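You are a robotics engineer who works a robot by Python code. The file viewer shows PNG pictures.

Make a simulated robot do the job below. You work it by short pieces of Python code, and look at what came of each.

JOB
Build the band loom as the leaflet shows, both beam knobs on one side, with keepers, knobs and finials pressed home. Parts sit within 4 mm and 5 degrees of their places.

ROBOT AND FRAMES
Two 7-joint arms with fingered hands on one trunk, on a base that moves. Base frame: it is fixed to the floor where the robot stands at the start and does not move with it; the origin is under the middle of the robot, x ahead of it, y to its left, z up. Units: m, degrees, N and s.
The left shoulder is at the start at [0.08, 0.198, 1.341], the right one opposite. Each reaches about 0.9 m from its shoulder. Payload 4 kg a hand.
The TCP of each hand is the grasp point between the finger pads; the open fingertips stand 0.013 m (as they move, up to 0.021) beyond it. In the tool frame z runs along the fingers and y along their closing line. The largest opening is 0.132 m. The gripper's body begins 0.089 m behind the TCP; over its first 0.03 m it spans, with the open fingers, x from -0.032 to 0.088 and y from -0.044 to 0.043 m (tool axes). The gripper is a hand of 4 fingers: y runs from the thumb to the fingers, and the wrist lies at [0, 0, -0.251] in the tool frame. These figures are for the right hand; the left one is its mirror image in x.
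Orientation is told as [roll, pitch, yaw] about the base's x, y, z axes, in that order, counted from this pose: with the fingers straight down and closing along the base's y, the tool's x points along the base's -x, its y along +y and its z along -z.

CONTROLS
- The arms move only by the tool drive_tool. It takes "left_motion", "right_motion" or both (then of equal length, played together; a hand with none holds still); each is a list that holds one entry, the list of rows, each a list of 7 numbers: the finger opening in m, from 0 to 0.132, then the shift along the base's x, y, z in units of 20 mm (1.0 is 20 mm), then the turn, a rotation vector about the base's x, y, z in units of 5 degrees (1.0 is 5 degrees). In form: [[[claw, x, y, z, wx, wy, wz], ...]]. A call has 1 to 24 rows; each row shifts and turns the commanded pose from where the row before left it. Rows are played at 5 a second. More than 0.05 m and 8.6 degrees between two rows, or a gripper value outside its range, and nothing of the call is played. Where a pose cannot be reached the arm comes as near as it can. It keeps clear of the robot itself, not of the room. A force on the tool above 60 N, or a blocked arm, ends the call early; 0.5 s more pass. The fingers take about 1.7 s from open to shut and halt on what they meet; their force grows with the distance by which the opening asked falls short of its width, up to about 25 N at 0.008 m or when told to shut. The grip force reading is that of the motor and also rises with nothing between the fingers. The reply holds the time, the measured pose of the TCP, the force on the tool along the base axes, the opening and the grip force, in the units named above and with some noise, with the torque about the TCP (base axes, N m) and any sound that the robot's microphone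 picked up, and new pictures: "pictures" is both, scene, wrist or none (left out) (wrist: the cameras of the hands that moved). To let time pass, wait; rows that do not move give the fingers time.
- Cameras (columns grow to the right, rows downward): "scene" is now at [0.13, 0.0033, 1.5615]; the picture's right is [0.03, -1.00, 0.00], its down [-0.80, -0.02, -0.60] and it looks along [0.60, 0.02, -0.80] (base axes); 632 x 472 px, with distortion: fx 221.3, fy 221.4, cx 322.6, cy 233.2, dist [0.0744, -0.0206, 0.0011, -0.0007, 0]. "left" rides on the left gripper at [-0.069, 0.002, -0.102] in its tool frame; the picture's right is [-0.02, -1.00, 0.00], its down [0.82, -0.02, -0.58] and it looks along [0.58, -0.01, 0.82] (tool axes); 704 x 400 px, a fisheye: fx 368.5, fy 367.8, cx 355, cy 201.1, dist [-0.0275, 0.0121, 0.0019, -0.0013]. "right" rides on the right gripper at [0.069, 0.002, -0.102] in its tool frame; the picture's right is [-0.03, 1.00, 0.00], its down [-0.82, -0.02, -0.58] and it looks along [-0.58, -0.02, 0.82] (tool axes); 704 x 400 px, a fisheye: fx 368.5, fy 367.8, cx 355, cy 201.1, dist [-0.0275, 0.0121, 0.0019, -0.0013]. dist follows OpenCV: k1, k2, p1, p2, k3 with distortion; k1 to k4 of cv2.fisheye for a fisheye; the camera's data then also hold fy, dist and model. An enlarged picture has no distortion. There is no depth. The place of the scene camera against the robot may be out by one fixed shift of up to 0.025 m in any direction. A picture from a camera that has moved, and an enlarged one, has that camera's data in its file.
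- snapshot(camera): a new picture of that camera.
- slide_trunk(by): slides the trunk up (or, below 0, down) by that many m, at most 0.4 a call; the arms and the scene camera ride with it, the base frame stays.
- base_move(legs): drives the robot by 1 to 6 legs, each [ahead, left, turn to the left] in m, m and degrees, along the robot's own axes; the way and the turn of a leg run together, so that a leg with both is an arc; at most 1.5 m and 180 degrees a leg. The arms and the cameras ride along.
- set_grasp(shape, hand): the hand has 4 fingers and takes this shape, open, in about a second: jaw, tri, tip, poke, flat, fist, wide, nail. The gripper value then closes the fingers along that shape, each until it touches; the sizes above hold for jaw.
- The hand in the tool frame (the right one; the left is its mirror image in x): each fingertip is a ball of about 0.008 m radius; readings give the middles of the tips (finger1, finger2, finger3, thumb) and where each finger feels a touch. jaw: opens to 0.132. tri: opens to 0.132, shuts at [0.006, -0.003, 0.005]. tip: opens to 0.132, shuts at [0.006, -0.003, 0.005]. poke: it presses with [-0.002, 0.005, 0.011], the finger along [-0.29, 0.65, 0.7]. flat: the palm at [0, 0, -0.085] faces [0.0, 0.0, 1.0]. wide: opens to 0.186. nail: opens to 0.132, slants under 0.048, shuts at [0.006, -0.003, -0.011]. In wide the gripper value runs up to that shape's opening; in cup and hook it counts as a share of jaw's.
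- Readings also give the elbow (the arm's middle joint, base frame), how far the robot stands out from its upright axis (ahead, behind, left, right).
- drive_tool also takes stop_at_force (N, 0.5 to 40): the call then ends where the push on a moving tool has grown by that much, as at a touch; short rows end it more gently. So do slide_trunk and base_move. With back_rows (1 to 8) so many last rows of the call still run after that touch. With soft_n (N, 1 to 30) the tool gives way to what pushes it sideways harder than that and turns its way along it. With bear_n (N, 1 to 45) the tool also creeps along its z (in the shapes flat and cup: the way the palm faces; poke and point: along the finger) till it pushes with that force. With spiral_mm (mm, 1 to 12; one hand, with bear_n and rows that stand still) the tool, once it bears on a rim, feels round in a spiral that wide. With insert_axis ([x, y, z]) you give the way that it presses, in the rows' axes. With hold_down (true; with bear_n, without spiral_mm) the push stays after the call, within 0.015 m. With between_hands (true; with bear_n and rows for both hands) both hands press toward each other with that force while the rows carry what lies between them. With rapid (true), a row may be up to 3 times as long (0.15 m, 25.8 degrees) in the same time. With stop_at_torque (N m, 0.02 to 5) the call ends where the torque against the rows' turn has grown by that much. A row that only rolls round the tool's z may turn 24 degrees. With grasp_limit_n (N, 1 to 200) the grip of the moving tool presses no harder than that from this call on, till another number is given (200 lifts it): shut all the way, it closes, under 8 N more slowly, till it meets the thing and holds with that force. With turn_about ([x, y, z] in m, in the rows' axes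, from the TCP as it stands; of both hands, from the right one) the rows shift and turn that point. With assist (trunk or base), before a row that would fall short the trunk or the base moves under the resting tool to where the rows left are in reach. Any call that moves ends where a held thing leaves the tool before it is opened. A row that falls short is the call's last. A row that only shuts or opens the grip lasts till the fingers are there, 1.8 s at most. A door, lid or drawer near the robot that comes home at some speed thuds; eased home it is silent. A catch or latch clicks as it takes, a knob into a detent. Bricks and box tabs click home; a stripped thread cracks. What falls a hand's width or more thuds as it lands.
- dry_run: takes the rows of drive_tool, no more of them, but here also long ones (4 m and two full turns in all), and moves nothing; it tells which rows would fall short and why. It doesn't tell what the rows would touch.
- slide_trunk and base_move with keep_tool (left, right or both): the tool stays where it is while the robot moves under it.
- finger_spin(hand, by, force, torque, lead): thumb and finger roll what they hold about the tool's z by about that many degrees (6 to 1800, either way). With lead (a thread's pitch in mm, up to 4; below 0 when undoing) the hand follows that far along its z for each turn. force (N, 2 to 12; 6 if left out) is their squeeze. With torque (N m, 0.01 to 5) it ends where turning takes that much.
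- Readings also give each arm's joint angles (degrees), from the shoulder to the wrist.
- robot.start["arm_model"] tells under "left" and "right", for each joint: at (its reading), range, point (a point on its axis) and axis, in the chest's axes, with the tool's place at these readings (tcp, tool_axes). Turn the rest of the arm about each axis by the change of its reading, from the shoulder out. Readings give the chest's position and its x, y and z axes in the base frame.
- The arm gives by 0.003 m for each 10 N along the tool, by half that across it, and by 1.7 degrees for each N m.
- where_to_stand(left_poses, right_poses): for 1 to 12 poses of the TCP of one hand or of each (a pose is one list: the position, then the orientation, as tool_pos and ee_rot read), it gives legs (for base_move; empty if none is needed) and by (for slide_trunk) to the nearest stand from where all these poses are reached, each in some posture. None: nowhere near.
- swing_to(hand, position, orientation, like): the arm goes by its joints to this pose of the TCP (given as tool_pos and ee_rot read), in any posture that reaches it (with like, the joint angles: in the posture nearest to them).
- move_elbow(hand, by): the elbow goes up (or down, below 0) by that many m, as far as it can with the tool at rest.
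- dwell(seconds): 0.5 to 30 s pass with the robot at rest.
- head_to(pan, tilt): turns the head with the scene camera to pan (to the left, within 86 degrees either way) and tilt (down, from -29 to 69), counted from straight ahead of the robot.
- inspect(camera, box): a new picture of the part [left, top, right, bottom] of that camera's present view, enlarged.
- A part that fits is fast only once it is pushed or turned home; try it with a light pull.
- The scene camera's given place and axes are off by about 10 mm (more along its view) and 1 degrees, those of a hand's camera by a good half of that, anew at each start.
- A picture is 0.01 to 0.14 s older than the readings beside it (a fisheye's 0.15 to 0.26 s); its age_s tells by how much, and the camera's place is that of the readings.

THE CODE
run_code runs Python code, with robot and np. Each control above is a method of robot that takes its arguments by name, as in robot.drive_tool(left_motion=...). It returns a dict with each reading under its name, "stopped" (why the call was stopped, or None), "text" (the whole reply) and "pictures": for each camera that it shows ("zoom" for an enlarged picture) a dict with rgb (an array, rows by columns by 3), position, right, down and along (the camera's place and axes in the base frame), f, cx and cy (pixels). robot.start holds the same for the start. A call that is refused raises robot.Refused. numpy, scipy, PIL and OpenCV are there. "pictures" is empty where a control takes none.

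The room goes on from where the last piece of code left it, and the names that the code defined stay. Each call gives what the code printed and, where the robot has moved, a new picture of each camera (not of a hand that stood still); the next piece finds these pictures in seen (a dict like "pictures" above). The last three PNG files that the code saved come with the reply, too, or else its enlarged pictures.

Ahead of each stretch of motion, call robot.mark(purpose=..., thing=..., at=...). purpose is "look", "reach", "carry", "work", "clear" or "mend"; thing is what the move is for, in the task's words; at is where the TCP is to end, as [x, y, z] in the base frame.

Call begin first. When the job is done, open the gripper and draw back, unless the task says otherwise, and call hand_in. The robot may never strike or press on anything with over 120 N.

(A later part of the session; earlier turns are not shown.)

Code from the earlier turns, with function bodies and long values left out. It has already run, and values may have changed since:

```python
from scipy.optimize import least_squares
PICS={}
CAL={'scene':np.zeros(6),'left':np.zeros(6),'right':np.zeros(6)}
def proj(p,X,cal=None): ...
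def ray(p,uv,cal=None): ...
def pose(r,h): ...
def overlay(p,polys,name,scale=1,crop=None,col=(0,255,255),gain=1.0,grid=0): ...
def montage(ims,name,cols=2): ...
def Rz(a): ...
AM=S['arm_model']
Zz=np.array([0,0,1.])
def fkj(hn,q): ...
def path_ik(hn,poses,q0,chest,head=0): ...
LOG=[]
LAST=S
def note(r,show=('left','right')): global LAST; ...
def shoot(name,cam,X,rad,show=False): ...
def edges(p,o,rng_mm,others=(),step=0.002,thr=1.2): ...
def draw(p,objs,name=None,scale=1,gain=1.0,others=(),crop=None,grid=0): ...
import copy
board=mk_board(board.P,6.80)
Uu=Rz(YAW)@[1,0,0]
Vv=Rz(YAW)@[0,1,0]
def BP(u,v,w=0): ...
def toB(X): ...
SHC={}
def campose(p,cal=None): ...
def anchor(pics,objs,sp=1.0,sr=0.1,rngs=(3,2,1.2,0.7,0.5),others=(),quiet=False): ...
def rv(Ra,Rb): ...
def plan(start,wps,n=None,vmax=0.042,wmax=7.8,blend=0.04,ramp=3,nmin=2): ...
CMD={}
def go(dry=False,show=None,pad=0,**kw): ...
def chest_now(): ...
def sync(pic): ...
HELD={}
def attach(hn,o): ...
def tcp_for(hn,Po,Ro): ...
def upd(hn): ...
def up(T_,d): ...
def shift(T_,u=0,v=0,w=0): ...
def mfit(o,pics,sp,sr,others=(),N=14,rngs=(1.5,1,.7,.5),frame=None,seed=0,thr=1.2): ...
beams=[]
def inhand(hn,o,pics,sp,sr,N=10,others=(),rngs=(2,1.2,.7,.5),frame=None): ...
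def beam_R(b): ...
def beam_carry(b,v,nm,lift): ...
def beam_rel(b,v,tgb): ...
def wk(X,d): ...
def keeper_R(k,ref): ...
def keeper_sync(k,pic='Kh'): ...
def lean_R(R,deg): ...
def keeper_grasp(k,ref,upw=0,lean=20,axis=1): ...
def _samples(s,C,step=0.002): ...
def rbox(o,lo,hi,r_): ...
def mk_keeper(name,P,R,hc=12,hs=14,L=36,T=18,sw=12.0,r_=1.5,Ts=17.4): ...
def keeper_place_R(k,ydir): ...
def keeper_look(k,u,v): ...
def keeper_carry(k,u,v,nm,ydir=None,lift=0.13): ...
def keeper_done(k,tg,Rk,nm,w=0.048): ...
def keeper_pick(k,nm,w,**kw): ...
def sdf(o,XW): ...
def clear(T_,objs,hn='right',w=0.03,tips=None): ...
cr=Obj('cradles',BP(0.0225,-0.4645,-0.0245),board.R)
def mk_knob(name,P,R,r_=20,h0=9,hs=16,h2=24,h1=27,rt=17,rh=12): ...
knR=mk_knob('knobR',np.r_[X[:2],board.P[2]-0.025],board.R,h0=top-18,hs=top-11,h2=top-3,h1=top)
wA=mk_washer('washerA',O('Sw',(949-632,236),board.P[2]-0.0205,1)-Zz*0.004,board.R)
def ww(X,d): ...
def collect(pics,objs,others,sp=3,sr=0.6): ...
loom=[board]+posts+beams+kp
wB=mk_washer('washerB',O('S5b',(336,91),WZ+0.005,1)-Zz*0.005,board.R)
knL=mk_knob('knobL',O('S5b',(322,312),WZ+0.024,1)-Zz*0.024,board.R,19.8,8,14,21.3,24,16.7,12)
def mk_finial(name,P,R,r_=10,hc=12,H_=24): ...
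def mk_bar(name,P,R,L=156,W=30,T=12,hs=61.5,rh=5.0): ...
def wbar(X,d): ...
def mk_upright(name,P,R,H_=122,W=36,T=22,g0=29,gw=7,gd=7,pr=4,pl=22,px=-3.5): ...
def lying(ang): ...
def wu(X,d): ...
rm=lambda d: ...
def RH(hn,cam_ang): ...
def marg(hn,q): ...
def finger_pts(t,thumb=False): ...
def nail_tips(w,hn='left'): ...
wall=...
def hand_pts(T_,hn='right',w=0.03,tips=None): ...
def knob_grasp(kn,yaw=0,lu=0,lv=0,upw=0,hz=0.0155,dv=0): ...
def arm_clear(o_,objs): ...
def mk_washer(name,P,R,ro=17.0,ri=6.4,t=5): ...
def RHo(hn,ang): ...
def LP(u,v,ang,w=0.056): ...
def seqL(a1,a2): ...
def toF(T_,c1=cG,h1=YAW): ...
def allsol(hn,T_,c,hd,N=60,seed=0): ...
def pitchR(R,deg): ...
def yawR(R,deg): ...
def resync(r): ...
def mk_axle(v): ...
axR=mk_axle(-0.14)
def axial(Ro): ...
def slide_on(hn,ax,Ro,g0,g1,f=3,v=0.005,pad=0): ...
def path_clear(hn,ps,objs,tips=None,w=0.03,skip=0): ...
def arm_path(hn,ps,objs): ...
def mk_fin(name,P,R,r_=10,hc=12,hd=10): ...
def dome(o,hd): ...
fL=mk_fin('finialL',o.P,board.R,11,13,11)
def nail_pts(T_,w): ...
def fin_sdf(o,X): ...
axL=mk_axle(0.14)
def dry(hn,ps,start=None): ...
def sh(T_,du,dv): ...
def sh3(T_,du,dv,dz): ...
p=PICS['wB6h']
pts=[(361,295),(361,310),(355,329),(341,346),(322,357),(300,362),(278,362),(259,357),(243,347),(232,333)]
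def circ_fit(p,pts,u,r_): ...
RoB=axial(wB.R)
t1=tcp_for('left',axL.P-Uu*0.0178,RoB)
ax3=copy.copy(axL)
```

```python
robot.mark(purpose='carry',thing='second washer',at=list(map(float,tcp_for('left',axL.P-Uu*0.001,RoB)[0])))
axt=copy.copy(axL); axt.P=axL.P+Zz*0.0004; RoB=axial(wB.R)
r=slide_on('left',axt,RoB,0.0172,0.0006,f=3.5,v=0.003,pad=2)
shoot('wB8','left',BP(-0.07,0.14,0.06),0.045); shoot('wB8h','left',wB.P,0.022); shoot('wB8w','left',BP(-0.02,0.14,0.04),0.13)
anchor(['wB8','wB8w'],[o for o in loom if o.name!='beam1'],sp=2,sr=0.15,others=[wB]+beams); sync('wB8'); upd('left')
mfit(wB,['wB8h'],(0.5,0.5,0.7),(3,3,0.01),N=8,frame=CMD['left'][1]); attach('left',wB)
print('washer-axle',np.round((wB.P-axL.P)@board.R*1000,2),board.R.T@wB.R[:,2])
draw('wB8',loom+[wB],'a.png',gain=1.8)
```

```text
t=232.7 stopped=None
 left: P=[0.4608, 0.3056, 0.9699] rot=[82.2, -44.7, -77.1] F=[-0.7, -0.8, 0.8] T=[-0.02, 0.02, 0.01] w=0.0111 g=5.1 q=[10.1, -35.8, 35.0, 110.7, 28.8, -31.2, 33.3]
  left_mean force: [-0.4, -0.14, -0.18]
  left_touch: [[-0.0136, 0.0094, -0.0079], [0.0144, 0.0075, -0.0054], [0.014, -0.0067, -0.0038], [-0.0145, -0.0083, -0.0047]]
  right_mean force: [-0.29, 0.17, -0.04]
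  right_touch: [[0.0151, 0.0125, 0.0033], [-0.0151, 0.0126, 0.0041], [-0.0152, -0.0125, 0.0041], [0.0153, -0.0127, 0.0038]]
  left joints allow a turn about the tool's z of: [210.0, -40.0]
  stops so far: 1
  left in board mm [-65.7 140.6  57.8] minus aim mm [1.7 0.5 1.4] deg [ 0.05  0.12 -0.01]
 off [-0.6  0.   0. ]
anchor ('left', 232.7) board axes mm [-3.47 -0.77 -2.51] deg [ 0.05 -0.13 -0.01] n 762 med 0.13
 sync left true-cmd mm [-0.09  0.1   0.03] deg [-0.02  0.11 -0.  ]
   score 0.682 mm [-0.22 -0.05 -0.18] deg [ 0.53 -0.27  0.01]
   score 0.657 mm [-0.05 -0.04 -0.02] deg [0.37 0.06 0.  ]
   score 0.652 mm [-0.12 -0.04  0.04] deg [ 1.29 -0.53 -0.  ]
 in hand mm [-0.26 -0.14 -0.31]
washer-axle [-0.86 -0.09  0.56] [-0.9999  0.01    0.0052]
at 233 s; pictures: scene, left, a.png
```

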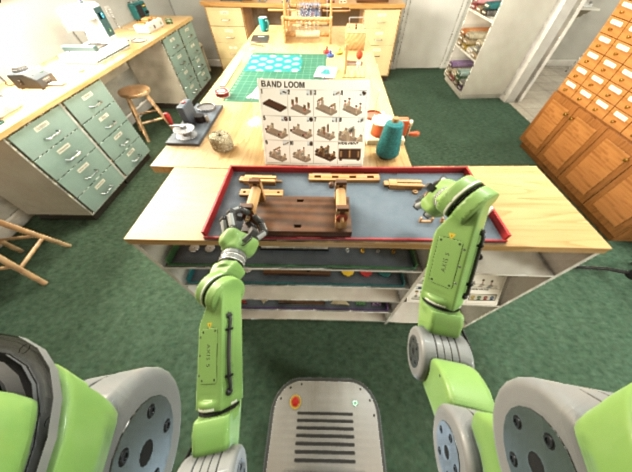

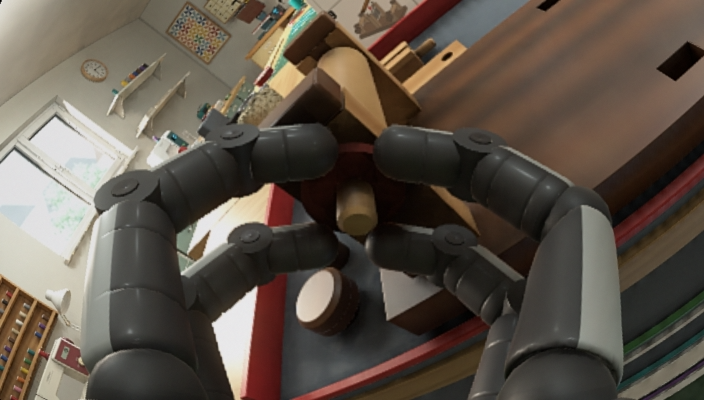

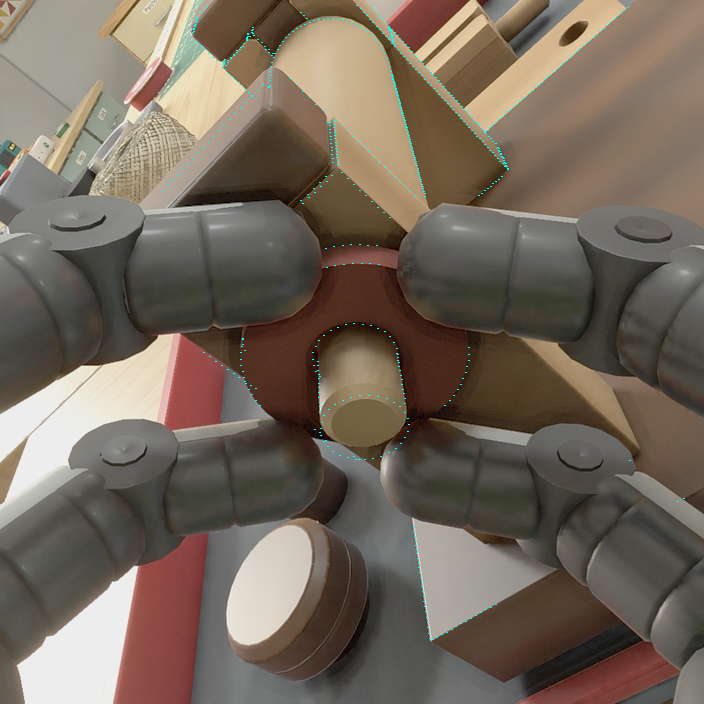

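```python
wB.P=axL.P-Uu*0.001; wA.R=wB.R=axL.R.copy(); wA.P=axR.P-Uu*0.001; loom2=loom+[wA,wB]
RoK=RHo('right',-70); preK=tcp_for('right',axR.P-Uu*0.031,RoK); insK=tcp_for('right',axR.P-Uu*0.005,RoK)
wr=[(BP(-0.115,-0.27,0.075),pitchR(RH('right',-78),12)),shift(preK,u=-0.018,v=-0.025),preK]
psr=plan(CMD['right'],wr,blend=[0.06,0.02],vmax=0.035)
wl=[shift(CMD['left'],u=-0.036),(BP(-0.103,0.18,0.095),pitchR(RH('left',-35),22))]
psl=[CMD['left']]+plan(CMD['left'],wl,blend=0.008,vmax=0.02,ramp=2)
print(len(psr),len(psl),path_clear('right',psr,loom2+[wall]+list(cr),w=0.021),path_clear('left',psl,loom2,tips=nail_tips(0.023),skip=4), clear(wl[-1],loom2,'left',0.132))
arm_path('right',psr+[insK],loom); print(dry('right',psr+[insK])); print(dry('left',psl))
print([np.round(toB(p[0])*1000).tolist() for p in psl]); print([np.round(toB(p[0])*1000).tolist() for p in psr[-6:]])
```

```text
Traceback (most recent call last):
  File "code137", line 8, in <module>
    print(len(psr),len(psl),path_clear('right',psr,loom2+[wall]+list(cr),w=0.021),path_clear('left',psl,loom2,tips=nail_tips(0.023),skip=4), clear(wl[-1],loom2,'left',0.132))
                                                                ~~~~^^^^
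TypeError: 'Obj' object is not iterable
at 233 s; pictures: none, as the robot has not moved
```

```python
print(len(psr),len(psl),path_clear('right',psr,loom2+[wall,cr],w=0.021),path_clear('left',psl,loom2,tips=nail_tips(0.023),skip=4), clear(wl[-1],loom2,'left',0.132))
arm_path('right',psr+[insK],loom); print(dry('right',psr+[insK])); print(dry('left',psl))
print([np.round(toB(p[0])*1000).tolist() for p in psl]); print([np.round(toB(p[0])*1000).tolist() for p in psr[-6:]])
```

```text
14 8 {'beam2': (21.7, 13)} {'beam1': (22.7, 4)} {'beam1': 26.4}
 worst 0.1 min margin 14 arm clear 196 end q [-32. -18.   4. 119. 101.  32.  38.] max dq 22.0
every row is in reach
every row is in reach
[[-68.0, 140.0, 56.0], [-72.0, 140.0, 56.0], [-85.0, 140.0, 56.0], [-102.0, 142.0, 58.0], [-103.0, 155.0, 70.0], [-103.0, 167.0, 83.0], [-103.0, 177.0, 92.0], [-103.0, 180.0, 95.0]]
[[-115.0, -254.0, 72.0], [-125.0, -221.0, 66.0], [-132.0, -188.0, 60.0], [-131.0, -160.0, 56.0], [-122.0, -145.0, 56.0], [-118.0, -140.0, 56.0]]
at 233 s; pictures: scene
```

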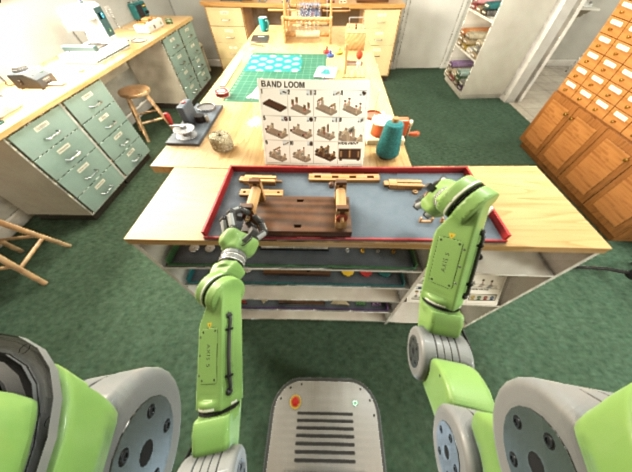

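```python
HELD.pop('left'); robot.mark(purpose='carry',thing='knob',at=list(map(float,insK[0])))
r=go(left=dict(poses=[CMD['left']]+psl,claw=0.023),right=dict(poses=psr,lag=1),pad=2); upd('right')
shoot('kR1','right',BP(-0.07,-0.14,0.06),0.05); shoot('kR1h','right',knR.P+knR.R[:,2]*0.015,0.028); shoot('kR1w','right',BP(-0.02,-0.12,0.04),0.13)
anchor(['kR1','kR1w'],[o for o in loom if 'beam' not in o.name],sp=2,sr=0.2,others=[knR,wA]+beams); sync('kR1'); upd('right')
mfit(knR,['kR1h'],(0.6,0.6,0.6),(1.5,1.5,0.01),N=8,frame=CMD['right'][1]); attach('right',knR)
print('knob-axle',np.round((knR.P-axR.P)@board.R*1000,2),board.R.T@knR.R[:,2])
draw('kR1',loom2+[knR],'a.png',gain=1.8); draw('kR1h',[knR],'b.png',gain=2.2)
shoot('sK','scene',axR.P-Uu*0.025,0.045); draw('sK',[],'c.png',gain=1.3)
```

```text
t=235.1 stopped=stopped in row 6 (left hand): the arm was blocked (arm near the robot's body); the commanded pose is now the measured one
 left: P=[0.4458, 0.3034, 0.9683] rot=[81.9, -44.7, -76.8] F=[0.0, 0.2, 0.2] T=[0.01, 0.02, 0.02] w=0.0229 g=0.0 q=[11.0, -38.7, 34.5, 113.4, 30.8, -31.0, 31.3]
 right: P=[0.5498, -0.2039, 0.9995] rot=[-53.7, -17.5, 70.0] F=[-1.3, -0.2, -0.4] T=[-0.03, 0.02, 0.01] w=0.0213 g=12.2 q=[4.7, -10.3, 39.6, 110.2, 140.8, 101.4, -3.9]
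  right_touch: [[0.0146, 0.0131, 0.0028], [-0.0141, 0.0127, 0.0037], [-0.0148, -0.013, 0.0036], [0.0152, -0.013, 0.0044]]
  left joints allow a turn about the tool's z of: [200.0, -10.0]
  right joints allow a turn about the tool's z of: [180.0, -170.0]
  stops so far: 2
  stopped in row 6 (left hand): the arm was blocked (arm near the robot's body); the commanded pose is now the measured one
  left in board mm [-80.9 140.1  56.2] minus aim mm [ 22.1 -39.9 -38.8] deg [  9.85 -16.15  -1.74]
  right in board mm [ -37.8 -375.9   87.4] minus aim mm [  80.6 -235.6   31.4] deg [ 44.18  35.14 -29.46]
anchor ('right', 235.1) board axes mm [-1.51  0.81  0.72] deg [0.02 0.02 0.11] n 36 med 0.06
 sync right true-cmd mm [-2.55  1.63  2.18] deg [0.02 0.02 0.14]
   score 0.65 mm [ 0.13 -0.18 -0.4 ] deg [ 0.28 -0.14 -0.  ]
   score 0.648 mm [ 0.24 -0.1  -0.58] deg [-0.08 -0.32 -0.  ]
   score 0.633 mm [ 0.25 -0.04 -0.59] deg [-0.27 -0.33 -0.  ]
 in hand mm [ 0.91  1.84 19.85]
knob-axle [  41.4  -238.6    20.48] [-0.7152  0.2001  0.6697]
at 235 s; pictures: scene, right, left, a.png, b.png, c.png
```

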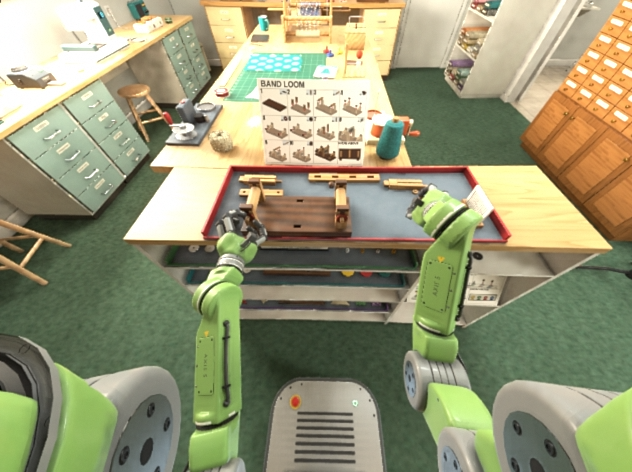

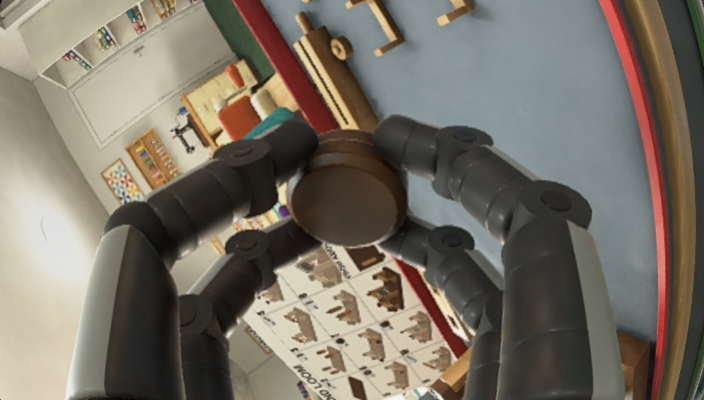

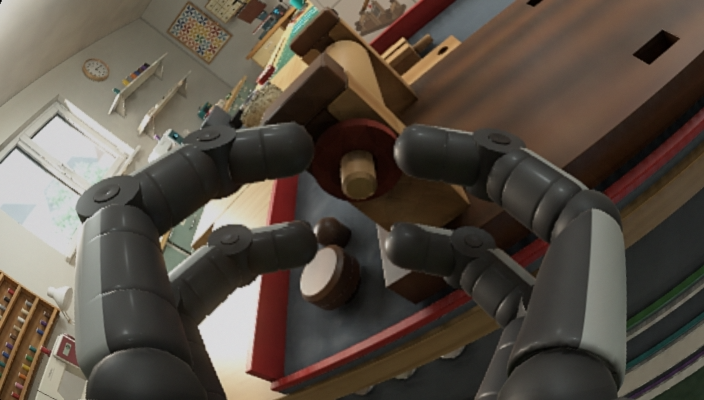

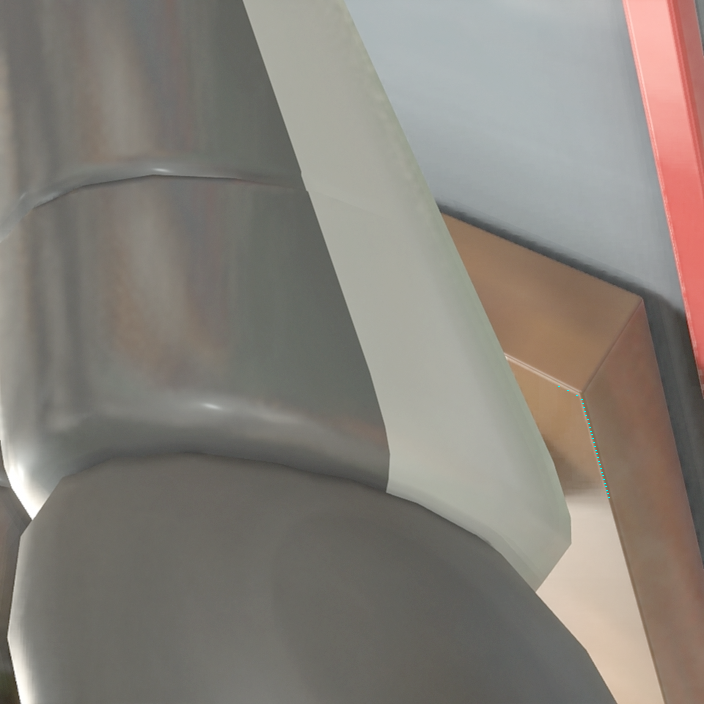

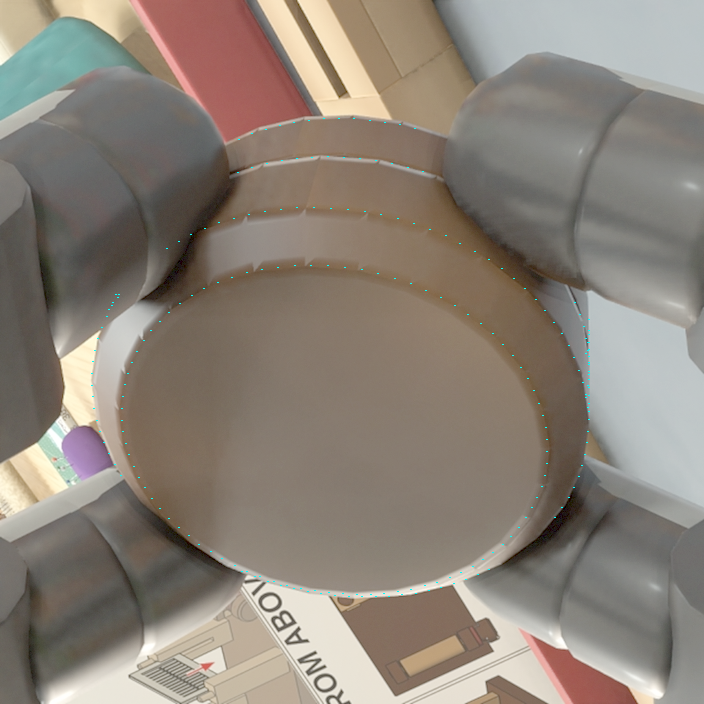

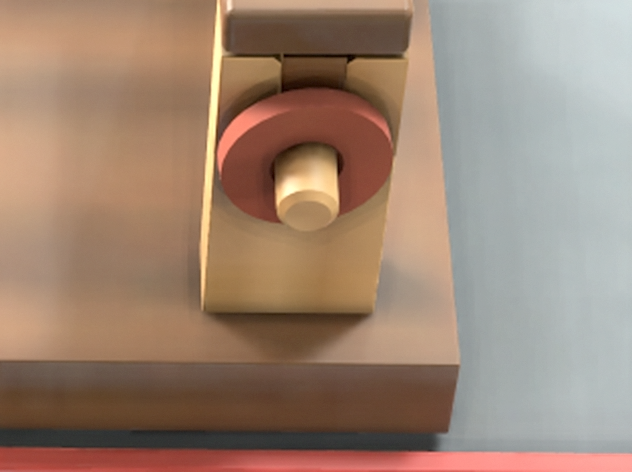

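```python
c,hd=chest_now()
def elb(hn,q): return np.round(fkj(hn,np.array(q,float))[2][[1,2,3,4,5]]*1000).tolist()
print('blocked now',elb('left',LAST['left_joint angles']))
print('earlier ok ',elb('left',[11.7,-37.8,26.9,116.4,40.9,-22.0,16.7]))
print('earlier ok2',elb('left',[10.8,-38.8,34.3,113.8,30.5,-30.9,31.5]))
print('reading elbow',np.round(Rz(hd).T@(np.array(LAST['left_elbow'])-c)*1000))
for dz in(0,-0.05,-0.1):
  for pit in(0,8,14):
    T_=(BP(-0.113,0.14,0.056),pitchR(RH('left',-10),pit))
    o=path_ik('left',[T_],LAST['left_joint angles'],c+Zz*dz,hd); print(dz,pit,np.round(o[0][0]),elb('left',o[0][0])[1:3])
o=path_ik('right',[(BP(-0.115,-0.27,0.075),pitchR(RH('right',-78),12)),shift(preK,u=-0.018,v=-0.025),preK],LAST['right_joint angles'],c,hd)
for a in o: print('right',np.round(a[0]),elb('right',a[0])[1:3])
```

```text
blocked now [[79.0, 197.0, 0.0], [-24.0, 177.0, -131.0], [-1.0, 181.0, -301.0], [101.0, 201.0, -303.0], [293.0, 239.0, -234.0]]
earlier ok  [[79.0, 197.0, 0.0], [-22.0, 176.0, -132.0], [-18.0, 177.0, -304.0], [83.0, 198.0, -313.0], [279.0, 238.0, -257.0]]
earlier ok2 [[79.0, 197.0, 0.0], [-25.0, 177.0, -131.0], [-2.0, 182.0, -301.0], [100.0, 201.0, -302.0], [292.0, 238.0, -234.0]]
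reading elbow [  -3.  182. -300.]
0 0 [ 14. -43.  30. 117.  52. -22.  40.] [[-33.0, 170.0, -122.0], [-37.0, 169.0, -294.0]]
0 8 [ 14. -48.  39. 116.  37. -33.  61.] [[-42.0, 168.0, -113.0], [-31.0, 170.0, -284.0]]
0 14 [ 13. -49.  45. 116.  32. -44.  72.] [[-45.0, 168.0, -110.0], [-22.0, 173.0, -280.0]]
-0.05 0 [ 14. -47.  39. 119.  41. -29.  56.] [[-41.0, 168.0, -114.0], [-30.0, 170.0, -285.0]]
-0.05 8 [ 14. -49.  46. 120.  34. -43.  71.] [[-45.0, 167.0, -109.0], [-19.0, 173.0, -279.0]]
-0.05 14 [ 13. -50.  51. 119.  32. -54.  79.] [[-46.0, 168.0, -108.0], [-6.0, 177.0, -275.0]]
-0.1 0 [ 14. -49.  46. 122.  36. -37.  67.] [[-44.0, 167.0, -111.0], [-16.0, 174.0, -280.0]]
-0.1 8 [ 14. -50.  53. 122.  33. -53.  79.] [[-46.0, 167.0, -109.0], [0.0, 178.0, -274.0]]
-0.1 14 [ 13. -49.  59. 120.  33. -65.  86.] [[-45.0, 168.0, -109.0], [17.0, 182.0, -268.0]]
right [ -9. -34.  22. 132. 154.  50. -14.] [[-14.0, -213.0, -139.0], [-14.0, -213.0, -311.0]]
right [-34. -27.   2. 127.  96.  33.  43.] [[16.0, -240.0, -150.0], [-14.0, -260.0, -318.0]]
right [-36. -22.   3. 123.  96.  36.  40.] [[29.0, -235.0, -156.0], [13.0, -246.0, -327.0]]
at 235 s; pictures: none, as the robot has not moved
```

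```python
def fam(hn,T_,c,hd,q0):
    out=[]
    for j3 in(-15,0,15,30,45):
        q=np.array(q0,float); q[2]=j3; lim=np.array(AM[hn]['range']); Rc=Rz(hd); Pt=Rc.T@(T_[0]-c); Rt=Rc.T@T_[1]
        def f(x):
            qq=np.r_[x[:2],j3,x[2:]]; p,r_,_,_=fkj(hn,qq); return np.r_[Pt-p,0.25*rv(r_,Rt)]
        s=least_squares(f,np.r_[q[:2],q[3:]]); out.append(np.round(np.r_[s.x[:2],j3,s.x[2:]]).tolist() if s.cost<1e-7 else None)
    return out
for dv,dz,pit in((0,0,0),(0,0,12),(0,-0.1,0),(0,-0.1,12),(0,0.1,0),(0.16,0,0)):
    T_=(BP(-0.113,0.14,0.056),pitchR(RH('left',-10),pit)); print(dv,dz,pit,*fam('left',T_,c+Zz*dz+Vv*dv,hd,LAST['left_joint angles']),sep='\n   ')
```

```text
0
   0
   0
   [14.0, -18.0, -15.0, 141.0, 45.0, -26.0, 50.0]
   [14.0, -26.0, 0.0, 133.0, 45.0, -25.0, 50.0]
   [14.0, -35.0, 15.0, 125.0, 48.0, -24.0, 46.0]
   [14.0, -43.0, 30.0, 116.0, 53.0, -21.0, 40.0]
   [14.0, -53.0, 45.0, 107.0, 62.0, -19.0, 29.0]
0
   0
   12
   [13.0, -14.0, -15.0, 149.0, 32.0, -50.0, 76.0]
   [13.0, -22.0, 0.0, 141.0, 32.0, -50.0, 76.0]
   [13.0, -31.0, 15.0, 133.0, 32.0, -48.0, 75.0]
   [13.0, -40.0, 30.0, 124.0, 33.0, -44.0, 72.0]
   [13.0, -50.0, 45.0, 115.0, 33.0, -40.0, 68.0]
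0
   -0.1
   0
   None
   [14.0, -18.0, 0.0, 148.0, 33.0, -49.0, 77.0]
   [14.0, -27.0, 15.0, 140.0, 33.0, -47.0, 76.0]
   [14.0, -37.0, 30.0, 132.0, 34.0, -43.0, 73.0]
   [14.0, -48.0, 45.0, 123.0, 35.0, -38.0, 68.0]
0
   -0.1
   12
   [13.0, -1.0, -15.0, 161.0, 37.0, -81.0, 95.0]
   [13.0, -8.0, 0.0, 153.0, 37.0, -80.0, 95.0]
   [13.0, -18.0, 15.0, 145.0, 36.0, -77.0, 93.0]
   [13.0, -28.0, 30.0, 137.0, 35.0, -73.0, 91.0]
   [13.0, -39.0, 45.0, 128.0, 34.0, -67.0, 87.0]
0
   0.1
   0
   [14.0, -19.0, -15.0, 123.0, 99.0, -16.0, -11.0]
   [14.0, -27.0, 0.0, 115.0, 100.0, -16.0, -13.0]
   [14.0, -34.0, 15.0, 106.0, 106.0, -16.0, -19.0]
   [14.0, -42.0, 30.0, 97.0, 116.0, -17.0, -28.0]
   [14.0, -50.0, 45.0, 86.0, -61.0, 19.0, 131.0]
0.16
   0
   0
   [-33.0, -13.0, -15.0, 137.0, -51.0, -44.0, 148.0]
   [-33.0, -21.0, 0.0, 130.0, -52.0, -44.0, 149.0]
   [-33.0, -29.0, 15.0, 121.0, -54.0, -43.0, 151.0]
   [-33.0, -38.0, 30.0, 112.0, -58.0, -41.0, 155.0]
   [-33.0, -47.0, 45.0, 103.0, -63.0, -40.0, 161.0]
at 235 s; pictures: none, as the robot has not moved
```

```python
shoot('lw','left',BP(-0.05,0.14,0.05),0.09); anchor(['lw'],[o for o in loom if 'beam' not in o.name],sp=2,sr=0.15,others=[wB]+beams); sync('lw')
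T0=CMD['left']; yv=T0[1][:,1]; yv=yv*np.sign(yv@Zz); yv=yv-Uu*(yv@Uu); print(board.R.T@yv)
tKL=knob_grasp(knL,0,-8,0); hov=(BP(-0.03,0.262,0.115),tKL[1])
wl=[(T0[0]+yv*0.04,pitchR(T0[1],9)),(BP(-0.075,0.22,0.115),pitchR(RH('left',-25),45)),hov]
psl=plan(T0,wl,blend=[0.015,0.04],ramp=3)
RoK=RHo('right',-70); preK=tcp_for('right',axR.P-Uu*0.031,RoK); insK=tcp_for('right',axR.P-Uu*0.005,RoK)
wr=[(BP(-0.112,-0.27,0.072),pitchR(RH('right',-78),12)),shift(preK,u=-0.012,v=-0.025),preK]
psr=plan(CMD['right'],wr,blend=[0.06,0.02],vmax=0.035,n=len(psl))
beams[0].P=BP(0.002,0.14,0.056)
print(len(psl),len(psr),path_clear('left',psl,loom2,tips=nail_tips(0.023)),clear(hov,loom2,'left',0.132),clear(tKL,loom2+[fL,wall],'left',0.034))
o=arm_path('left',psl+[tKL],loom); print([int(a[0][1]) for a in o]); o=arm_path('right',psr,loom); print([int(a[0][1]) for a in o])
print(dry('left',psl+[up(tKL,0.04),tKL]),dry('right',psr))
```

```text
anchor ('left', 235.1) board axes mm [-6.24 -0.92  2.84] deg [0.16 0.34 0.02] n 389 med 0.27
 sync left true-cmd mm [-5.1  -1.15  4.21] deg [ 0.07  0.43 -0.04]
[0.0001 0.7068 0.7041]
17 17 {'post2': (21.7, 1), 'beam1': (10.6, 1), 'k3': (19.5, 0), 'washerB': (17.9, 1)} {} {'board': 4.1, 'post2': 9.6, 'beam1': 10.0, 'k3': 23.4, 'washerB': 20.3, 'finialL': 21.0, 'wall': 16.2}
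 worst 1.1 min margin 1 arm clear 76 end q [  14.   31.   53.   24.   63. -153.  141.] max dq 21.0
[-40, -40, -39, -37, -35, -32, -28, -23, -17, -11, -2, 7, 18, 30, 40, 46, 48, 30]
 worst 0.2 min margin 14 arm clear 219 end q [-37. -22.   4. 123.  96.  37.  40.] max dq 15.0
[-11, -12, -15, -18, -21, -24, -26, -28, -30, -32, -33, -32, -30, -27, -24, -22, -21]
every row is in reach every row is in reach
at 235 s; pictures: scene, 594_zoom.png
```

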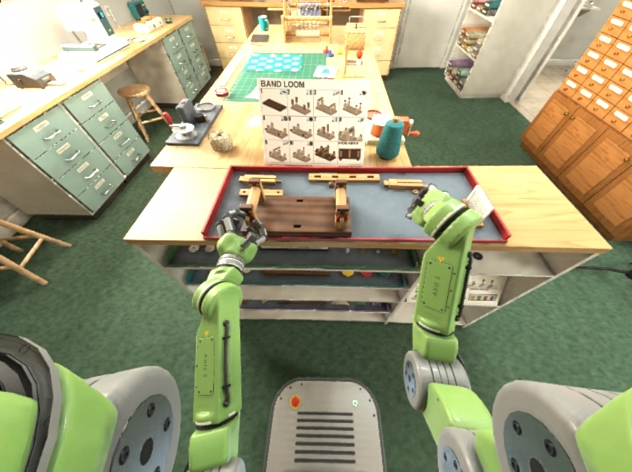

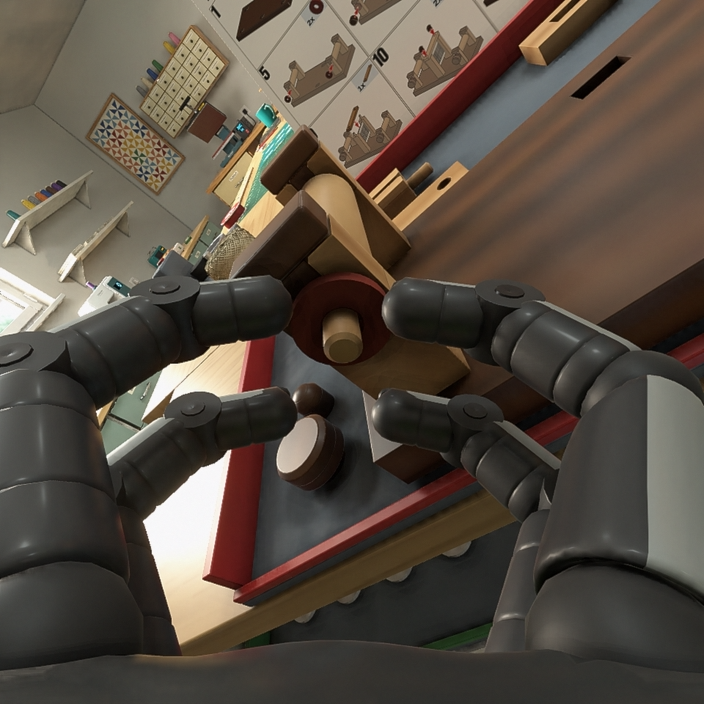

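```python
def anchor2(pics,objs,init,sp=1.0,sr=0.1,others=(),rngs=(2,1.2,.7,.5),N=5,seed=0):
    """anchor from several starts around a guessed offset (board mm); keeps the best scoring"""
    P_=[PICS[p] for p in pics]; sh_=P_[0]['shot']; cam=P_[0]['cam']; campose(P_[0]); rng=np.random.default_rng(seed); best=None
    sg=np.r_[[sp/1000]*3,[np.radians(sr)]*3]; x0=np.r_[P_[0]['_R'].T@(board.R@np.array(init)/1000),0,0,0]
    for k in range(N):
        x=np.r_[rng.normal(size=3)*(0.8 if k else 0),0,0,0]; SHC[sh_]=x0+x*sg
        for rg in rngs:
            E=[(p,o)+edges(p,o,rg,list(others)+list(objs)) for p in P_ for o in objs]; E=[e for e in E if len(e[2])]
            if not E: print('no edges'); return
            def f(x):
                c_={cam:CAL[cam]+x0+x*sg}; rr=np.concatenate([((proj(p,o.W(X),c_)-uv)*n).sum(1)/ppm for p,o,X,uv,n,ppm in E]); k_=max(0.15,rg/4); f.rr=rr
                return np.r_[np.sign(rr)*np.sqrt(np.log1p((rr/k_)**2))*k_/0.4,x]
            x=least_squares(f,x).x; SHC[sh_]=x0+x*sg
        f(x); sc=np.exp(-0.5*(f.rr/0.2)**2).sum()*(1-0.01*x@x)
        if best is None or sc>best[0]: best=(sc,SHC[sh_].copy(),len(f.rr),float(np.median(abs(f.rr))))
    SHC[sh_]=best[1]; d=P_[0]['_R']@best[1][:3]; OFF[cam]=np.round(d@board.R*1000,2)
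    print('anchor',sh_,'mm',OFF[cam],'deg',np.round(np.degrees(P_[0]['_R']@best[1][3:])@board.R,2),'n',best[2],'med',round(best[3],2),'score',round(best[0]))
OFF={}
frame_=[o for o in loom if 'beam' not in o.name]
anchor2(['lw'],frame_,(-3,-0.6,-2),others=[wB]+beams); sync('lw')
robot.mark(purpose='mend',thing='left elbow',at=list(map(float,CMD['left'][0])))
r=note(robot.move_elbow(hand='left',by=-0.013),('left',)); print(np.round(toB(pose(r,'left')[0])*1000,1))
```

```text
anchor ('left', 235.1) mm [-5.31  1.26 -0.55] deg [ 0.08 -0.18  0.08] n 419 med 0.21 score 176
 sync left true-cmd mm [ 1.4   2.19 -2.58] deg [-0.08 -0.52  0.06]
t=236.0 stopped=None
 left: P=[0.4449, 0.3022, 0.9688] rot=[82.0, -44.8, -76.9] F=[-0.2, 0.9, -0.7] T=[-0.01, 0.02, -0.01] w=0.0229 g=0.0 q=[11.0, -37.6, 33.0, 115.2, 30.2, -32.4, 32.7]
  right_touch: [[0.0152, 0.013, 0.0022], [-0.015, 0.0136, 0.0037], [-0.0144, -0.0131, 0.0042], [0.0153, -0.0129, 0.004]]
  stops so far: 2
[-81.9 139.1  56.7]
at 236 s; pictures: scene
```

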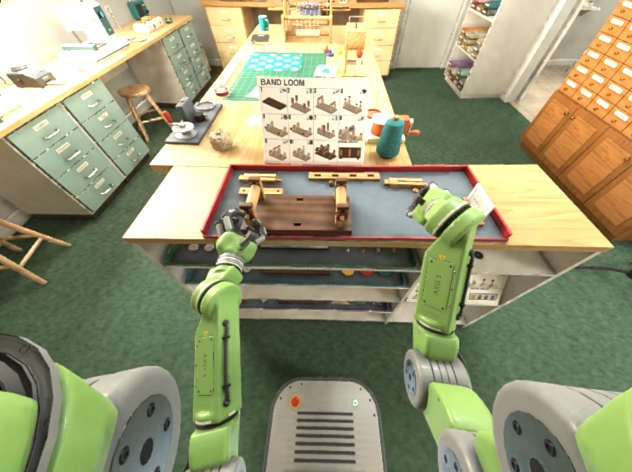

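```python
print(r['text'])
print([(a['time_s'],a['chest position'][2],a['left_joint angles'][1:4]) for a in LOG[-16:]])
```

```text
time_s: 236.0
left_tool_pos: [0.4449, 0.3022, 0.9688]
left_ee_rot: [82.0, -44.8, -76.9]
left_force: [-0.2, 0.9, -0.7]
left_ft_torque: [-0.01, 0.02, -0.01]
left_gripper_width: 0.0229
left_grip_force: 0.0
left_shape: nail
left_fingertips: [[-0.0184, 0.0195, -0.0111], [0.0181, 0.02, -0.0109], [0.0176, -0.0195, -0.0113], [-0.0186, -0.0199, -0.0107]]
left_joint angles: [11.0, -37.6, 33.0, 115.2, 30.2, -32.4, 32.7]
left_elbow: [-0.0894, 0.1834, 0.9235]
right_tool_pos: [0.5477, -0.2045, 1.0037]
right_ee_rot: [-53.8, -17.5, 70.0]
right_force: [0.1, -0.9, 0.5]
right_ft_torque: [-0.01, 0.06, -0.02]
right_gripper_width: 0.0213
right_grip_force: 11.7
right_shape: jaw
right_fingertips: [[0.0174, 0.0161, 0.0046], [-0.0181, 0.0168, 0.0037], [-0.0174, -0.0168, 0.0041], [0.0181, -0.0169, 0.004]]
right_touch: [[0.0152, 0.013, 0.0022], [-0.015, 0.0136, 0.0037], [-0.0144, -0.0131, 0.0042], [0.0153, -0.0129, 0.004]]
right_joint angles: [4.7, -11.2, 42.0, 109.0, 140.6, 101.8, -4.2]
right_elbow: [0.1181, -0.1837, 0.9351]
trunk travel left (down, up): [-0.639, 0.201]
robot x, y, heading: [-0.0757, 0.0027, 6.6]
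stands out: [0.621, 0.275, 0.312, 0.332]
chest position: [-0.0687, 0.0, 1.2246]
chest axes: [[0.9935, 0.1141, -0.001], [-0.1141, 0.9935, 0.0], [0.001, 0.0001, 1.0]]
head pan, tilt: [1.5, 53.0]
stops so far: 2
[(196.4, 1.4048, [-33.8, 41.9, 96.2]), (199.0, 1.2322, [-33.5, 41.2, 96.7]), (200.9, 1.2321, [-28.6, 41.3, 92.2]), (203.7, 1.2322, [-25.8, 41.1, 89.7]), (210.0, 1.2343, [52.5, 29.1, 23.9]), (211.9, 1.2343, [49.7, 28.7, 24.2]), (214.0, 1.2343, [48.7, 26.6, 25.4]), (215.9, 1.2343, [48.9, 26.3, 25.4]), (217.6, 1.2342, [51.3, 35.3, 19.5]), (221.1, 1.235, [51.2, 35.3, 19.6]), (226.6, 1.2301, [-37.8, 26.9, 116.4]), (228.2, 1.23, [-35.4, 27.6, 114.0]), (230.4, 1.2301, [-38.8, 34.3, 113.8]), (232.7, 1.2301, [-35.8, 35.0, 110.7]), (235.1, 1.2288, [-38.7, 34.5, 113.4]), (236.0, 1.2246, [-37.6, 33.0, 115.2])]
at 236 s; pictures: none, as the robot has not moved
```

```python
for hn in('left','right'):
    P,R=pose(r,hn); CMD[hn]=(P+board.R@np.array([-0.0025,-0.0005,-0.0015])*(hn=='left'),R)
upd('right')
T0=CMD['left']
wl=[(T0[0]+yv*0.028+Uu*0.002,pitchR(T0[1],17)),(BP(-0.068,0.215,0.115),pitchR(RH('left',-25),52)),hov]
psl=plan(T0,wl,blend=[0.012,0.04],ramp=3)
psr=plan(CMD['right'],wr,blend=[0.06,0.02],vmax=0.035,n=len(psl))
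print(len(psl),len(psr),path_clear('left',psl,loom2,tips=nail_tips(0.023)))
o=arm_path('left',psl+[tKL],loom); print([round(a[0][1],1) for a in o])
print(dry('left',psl+[up(tKL,0.04),tKL]),dry('right',psr))
```

```text
17 17 {'board': (26.4, 0), 'post2': (16.2, 4), 'beam1': (9.1, 2), 'k3': (12.9, 4), 'washerB': (13.3, 3)}
 worst 1.6 min margin 1 arm clear 76 end q [  13.   32.   52.   23.   63. -154.  141.] max dq 20.0
[np.float64(-38.0), np.float64(-38.3), np.float64(-37.7), np.float64(-35.9), np.float64(-33.2), np.float64(-29.8), np.float64(-25.9), np.float64(-21.1), np.float64(-15.5), np.float64(-8.6), np.float64(-0.4), np.float64(9.2), np.float64(20.0), np.float64(31.9), np.float64(42.3), np.float64(48.4), np.float64(50.4), np.float64(32.0)]
every row is in reach every row is in reach
at 236 s; pictures: scene
```

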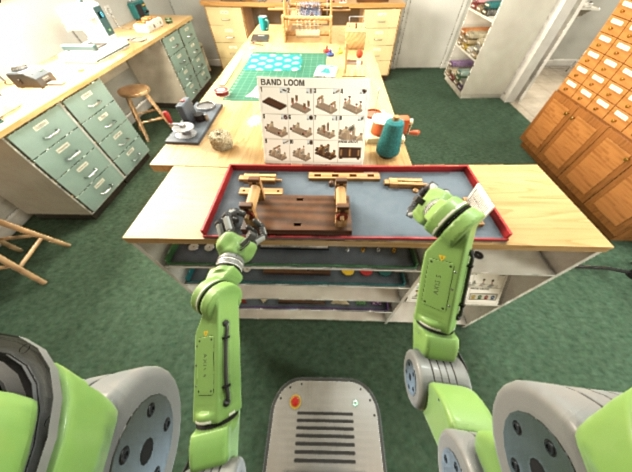

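```python
hov=(BP(-0.035,0.262,0.118),pitchR(RH('left',0),80)); wl[-1]=hov
psl=plan(T0,wl,blend=[0.012,0.04],ramp=3); psr=plan(CMD['right'],wr,blend=[0.06,0.02],vmax=0.035,n=len(psl)); print(clear(hov,loom2,'left',0.132))
robot.mark(purpose='carry',thing='knob',at=list(map(float,insK[0])))
r=go(left=dict(poses=psl,claw=0.023),right=dict(poses=psr),pad=2); upd('right')
if not r['stopped']:
    shoot('kR1','right',BP(-0.07,-0.14,0.06),0.05); shoot('kR1h','right',knR.P+knR.R[:,2]*0.015,0.028); shoot('kR1w','right',BP(-0.02,-0.12,0.04),0.13)
    anchor2(['kR1','kR1w'],frame_,(-2,0,-1),sp=1.5,sr=0.2,others=[knR,wA]+beams,rngs=(3,2,1.2,.7,.5),N=6); sync('kR1'); upd('right')
    mfit(knR,['kR1h'],(0.6,0.6,0.6),(1.5,1.5,0.01),N=8,frame=CMD['right'][1]); attach('right',knR)
    print('knob-axle',np.round((knR.P-axR.P)@board.R*1000,2),board.R.T@knR.R[:,2])
    draw('kR1',loom2+[knR],'a.png',gain=1.8); draw('kR1w',loom2+[knR],'b.png',gain=1.8)
    shoot('sK','scene',axR.P-Uu*0.025,0.045); draw('sK',[],'c.png',gain=1.3)
```

```text
{}
t=240.7 stopped=None
 left: P=[0.4783, 0.4319, 1.0322] rot=[0.2, -10.0, 6.6] F=[0.1, 0.4, 0.7] T=[-0.03, 0.0, 0.0] w=0.023 g=0.1 q=[19.6, 23.1, 80.1, 19.5, 64.4, -149.0, 133.0]
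 right: P=[0.4447, 0.0186, 0.9653] rot=[-95.1, 20.0, 101.2] F=[0.3, 0.2, 0.7] T=[0.0, 0.01, 0.02] w=0.0212 g=11.7 q=[-35.4, -23.7, 6.9, 121.5, 97.0, 34.9, 39.9]
  left_mean force: [-0.02, -0.14, 0.05]
  right_mean force: [-0.07, -0.1, -0.24]
  right_touch: [[0.0157, 0.0134, 0.0038], [-0.0149, 0.0132, 0.0039], [-0.0152, -0.0129, 0.0036], [0.0151, -0.0121, 0.0031]]
  left joints allow a turn about the tool's z of: [310.0, -50.0]
  right joints allow a turn about the tool's z of: [130.0, -250.0]
  stops so far: 2
  left in board mm [-33.4 263.9 120.1] minus aim mm [1.6 1.9 2.1] deg [ 0.2  -0.   -0.18]
  right in board mm [-115.7 -142.5   53.2] minus aim mm [ 2.2 -2.4 -2.7] deg [0.16 0.25 0.3 ]
anchor ('right', 240.7) mm [-0.4   0.22 -1.91] deg [-0.11  0.21  0.11] n 1295 med 0.15 score 720
 sync right true-cmd mm [ 0.54 -1.39 -3.52] deg [0.   0.47 0.4 ]
   score 0.681 mm [ 0.22  0.08 -0.32] deg [ 0.67 -0.41  0.  ]
   score 0.675 mm [ 0.21  0.13 -0.29] deg [ 0.47 -0.35  0.  ]
   score 0.674 mm [ 0.42  0.18 -0.54] deg [ 0.2  -0.18 -0.  ]
 in hand mm [ 1.13  1.92 19.53]
knob-axle [-30.75  -1.51  -3.71] [-0.9998 -0.0177 -0.0003]
at 241 s; pictures: scene, right, left, a.png, b.png, c.png
```

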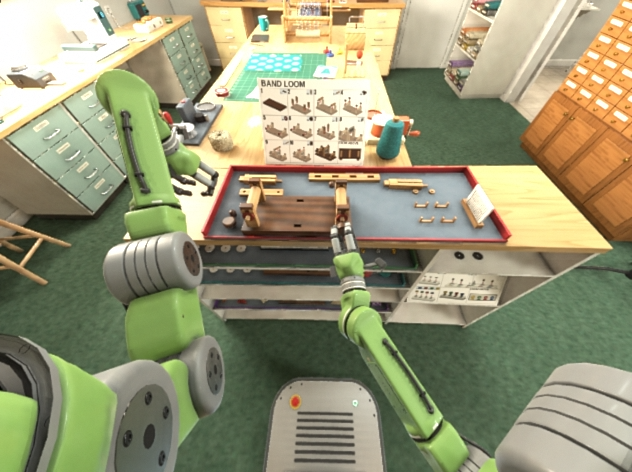

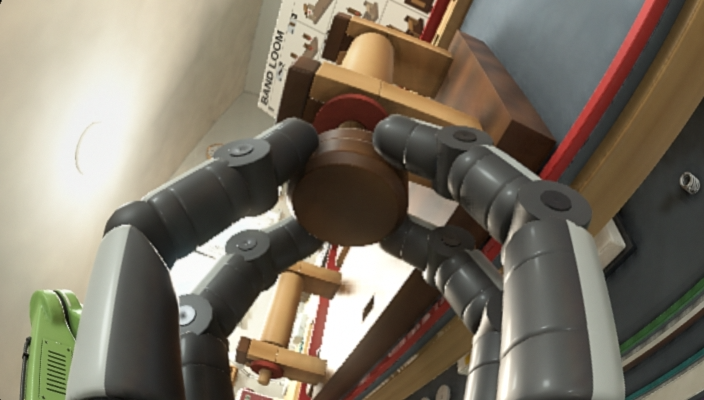

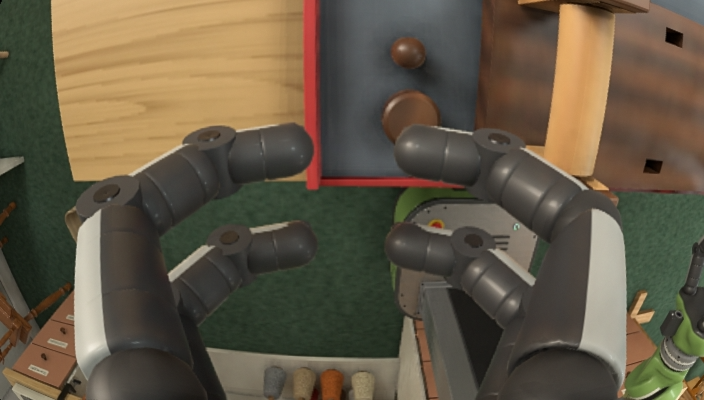

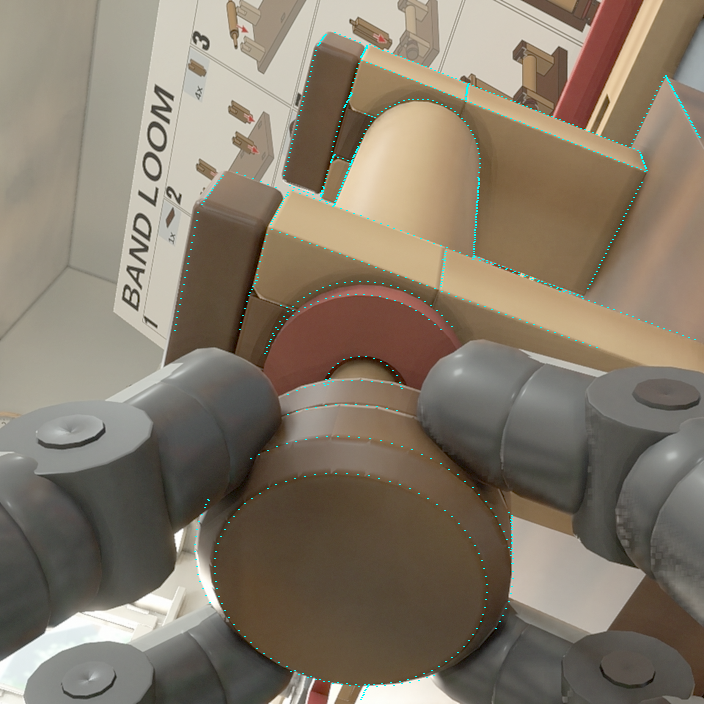

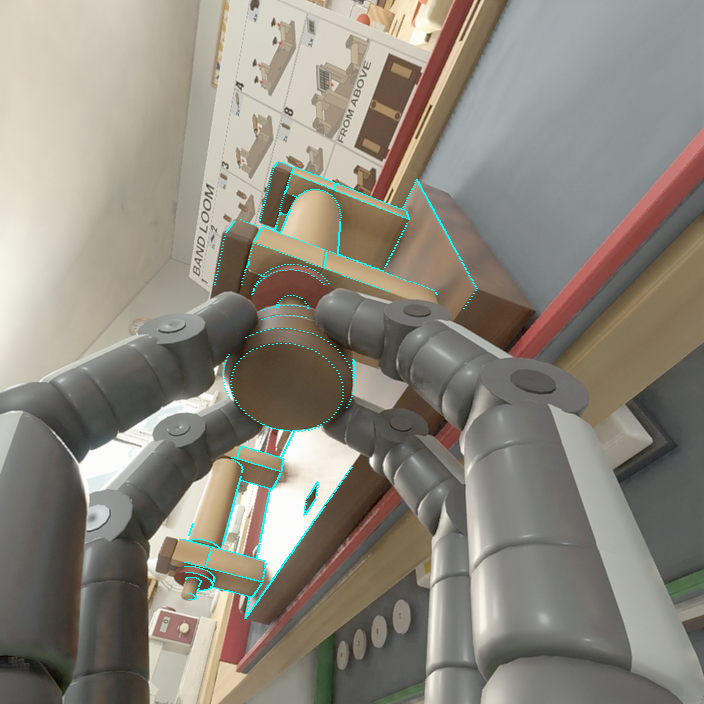

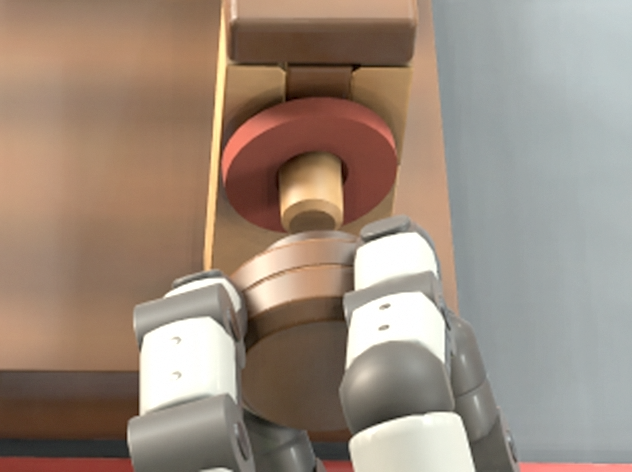

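```python
RoK=axial(knR.R); t=tcp_for('right',axR.P-Uu*0.0245,RoK)
r=go(right=dict(wps=[t],vmax=0.004,wmax=1.5,ramp=1),pad=3); upd('right')
def knob_look(hn,kn,ax,tag,init):
    shoot(tag,hn,ax.P+Zz*0.004,0.05); shoot(tag+'h',hn,kn.P+kn.R[:,2]*0.013,0.03); shoot(tag+'w',hn,ax.P+Uu*0.04-Zz*0.015,0.13)
    anchor2([tag,tag+'w'],frame_,init,sp=1.2,sr=0.15,others=[kn,wA,wB]+beams); sync(tag); upd(hn)
    shoot(tag+'s','scene',ax.P-Uu*0.025,0.04); shoot(tag+'sw','scene',ax.P+Uu*0.04,0.11)
    anchor2([tag+'s',tag+'sw'],frame_,OFF.get('scene',(0,0,0)),sp=2,sr=0.1,others=[kn,wA,wB]+beams,rngs=(3,2,1.2,.7,.5))
    mfit(kn,[tag+'h',tag+'s'],(0.6,0.6,0.6),(1.5,1.5,0.01),N=8,frame=CMD[hn][1]); attach(hn,kn)
    print('knob-axle',np.round((kn.P-ax.P)@board.R*1000,2),np.round(np.degrees(board.R.T@kn.R[:,2])[1:],2))
    montage([draw(tag+'h',[kn,ax],None,gain=2.2),draw(tag+'s',frame_+[kn,ax],None,gain=1.4)],'a.png')
knob_look('right',knR,axR,'kR2',OFF['right'])
```

```text
t=242.4 stopped=None
 right: P=[0.4498, 0.0227, 0.9677] rot=[-95.4, 20.2, 100.1] F=[0.0, 0.2, -0.6] T=[0.04, -0.02, 0.0] w=0.0211 g=11.8 q=[-35.9, -22.1, 7.2, 120.3, 96.0, 36.8, 39.2]
  left_mean force: [-0.01, -0.16, 0.06]
  right_mean force: [0.06, 0.11, -0.04]
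  right_touch: [[0.0146, 0.0128, 0.0038], [-0.0153, 0.013, 0.0041], [-0.0154, -0.0132, 0.0033], [0.0146, -0.0122, 0.0035]]
  right joints allow a turn about the tool's z of: [130.0, -250.0]
  stops so far: 2
  right in board mm [-110.2 -139.    55.6] minus aim mm [ 1.   0.6 -0.5] deg [-0.03 -0.53 -0.08]
anchor ('right', 242.4) mm [-1.04 -0.94 -0.81] deg [-0.05  0.15  0.08] n 1254 med 0.14 score 708
 sync right true-cmd mm [ 0.49  0.24 -1.47] deg [-0.06 -0.28 -0.09]
anchor ('scene', 242.4) mm [-1.08 -1.42 -2.73] deg [ 0.12 -0.19 -0.01] n 812 med 0.15 score 456
   score 0.578 mm [ 0.19  0.38 -0.02] deg [-1.04  0.37  0.  ]
   score 0.574 mm [ 0.11  0.49 -0.12] deg [-1.52 -0.23  0.01]
   score 0.574 mm [-0.13  0.26  0.16] deg [-0.51 -0.32  0.  ]
 in hand mm [ 1.31  2.3  19.51]
knob-axle [-23.98  -0.1   -1.66] [0.81 0.57]
at 242 s; pictures: scene, right, a.png
```

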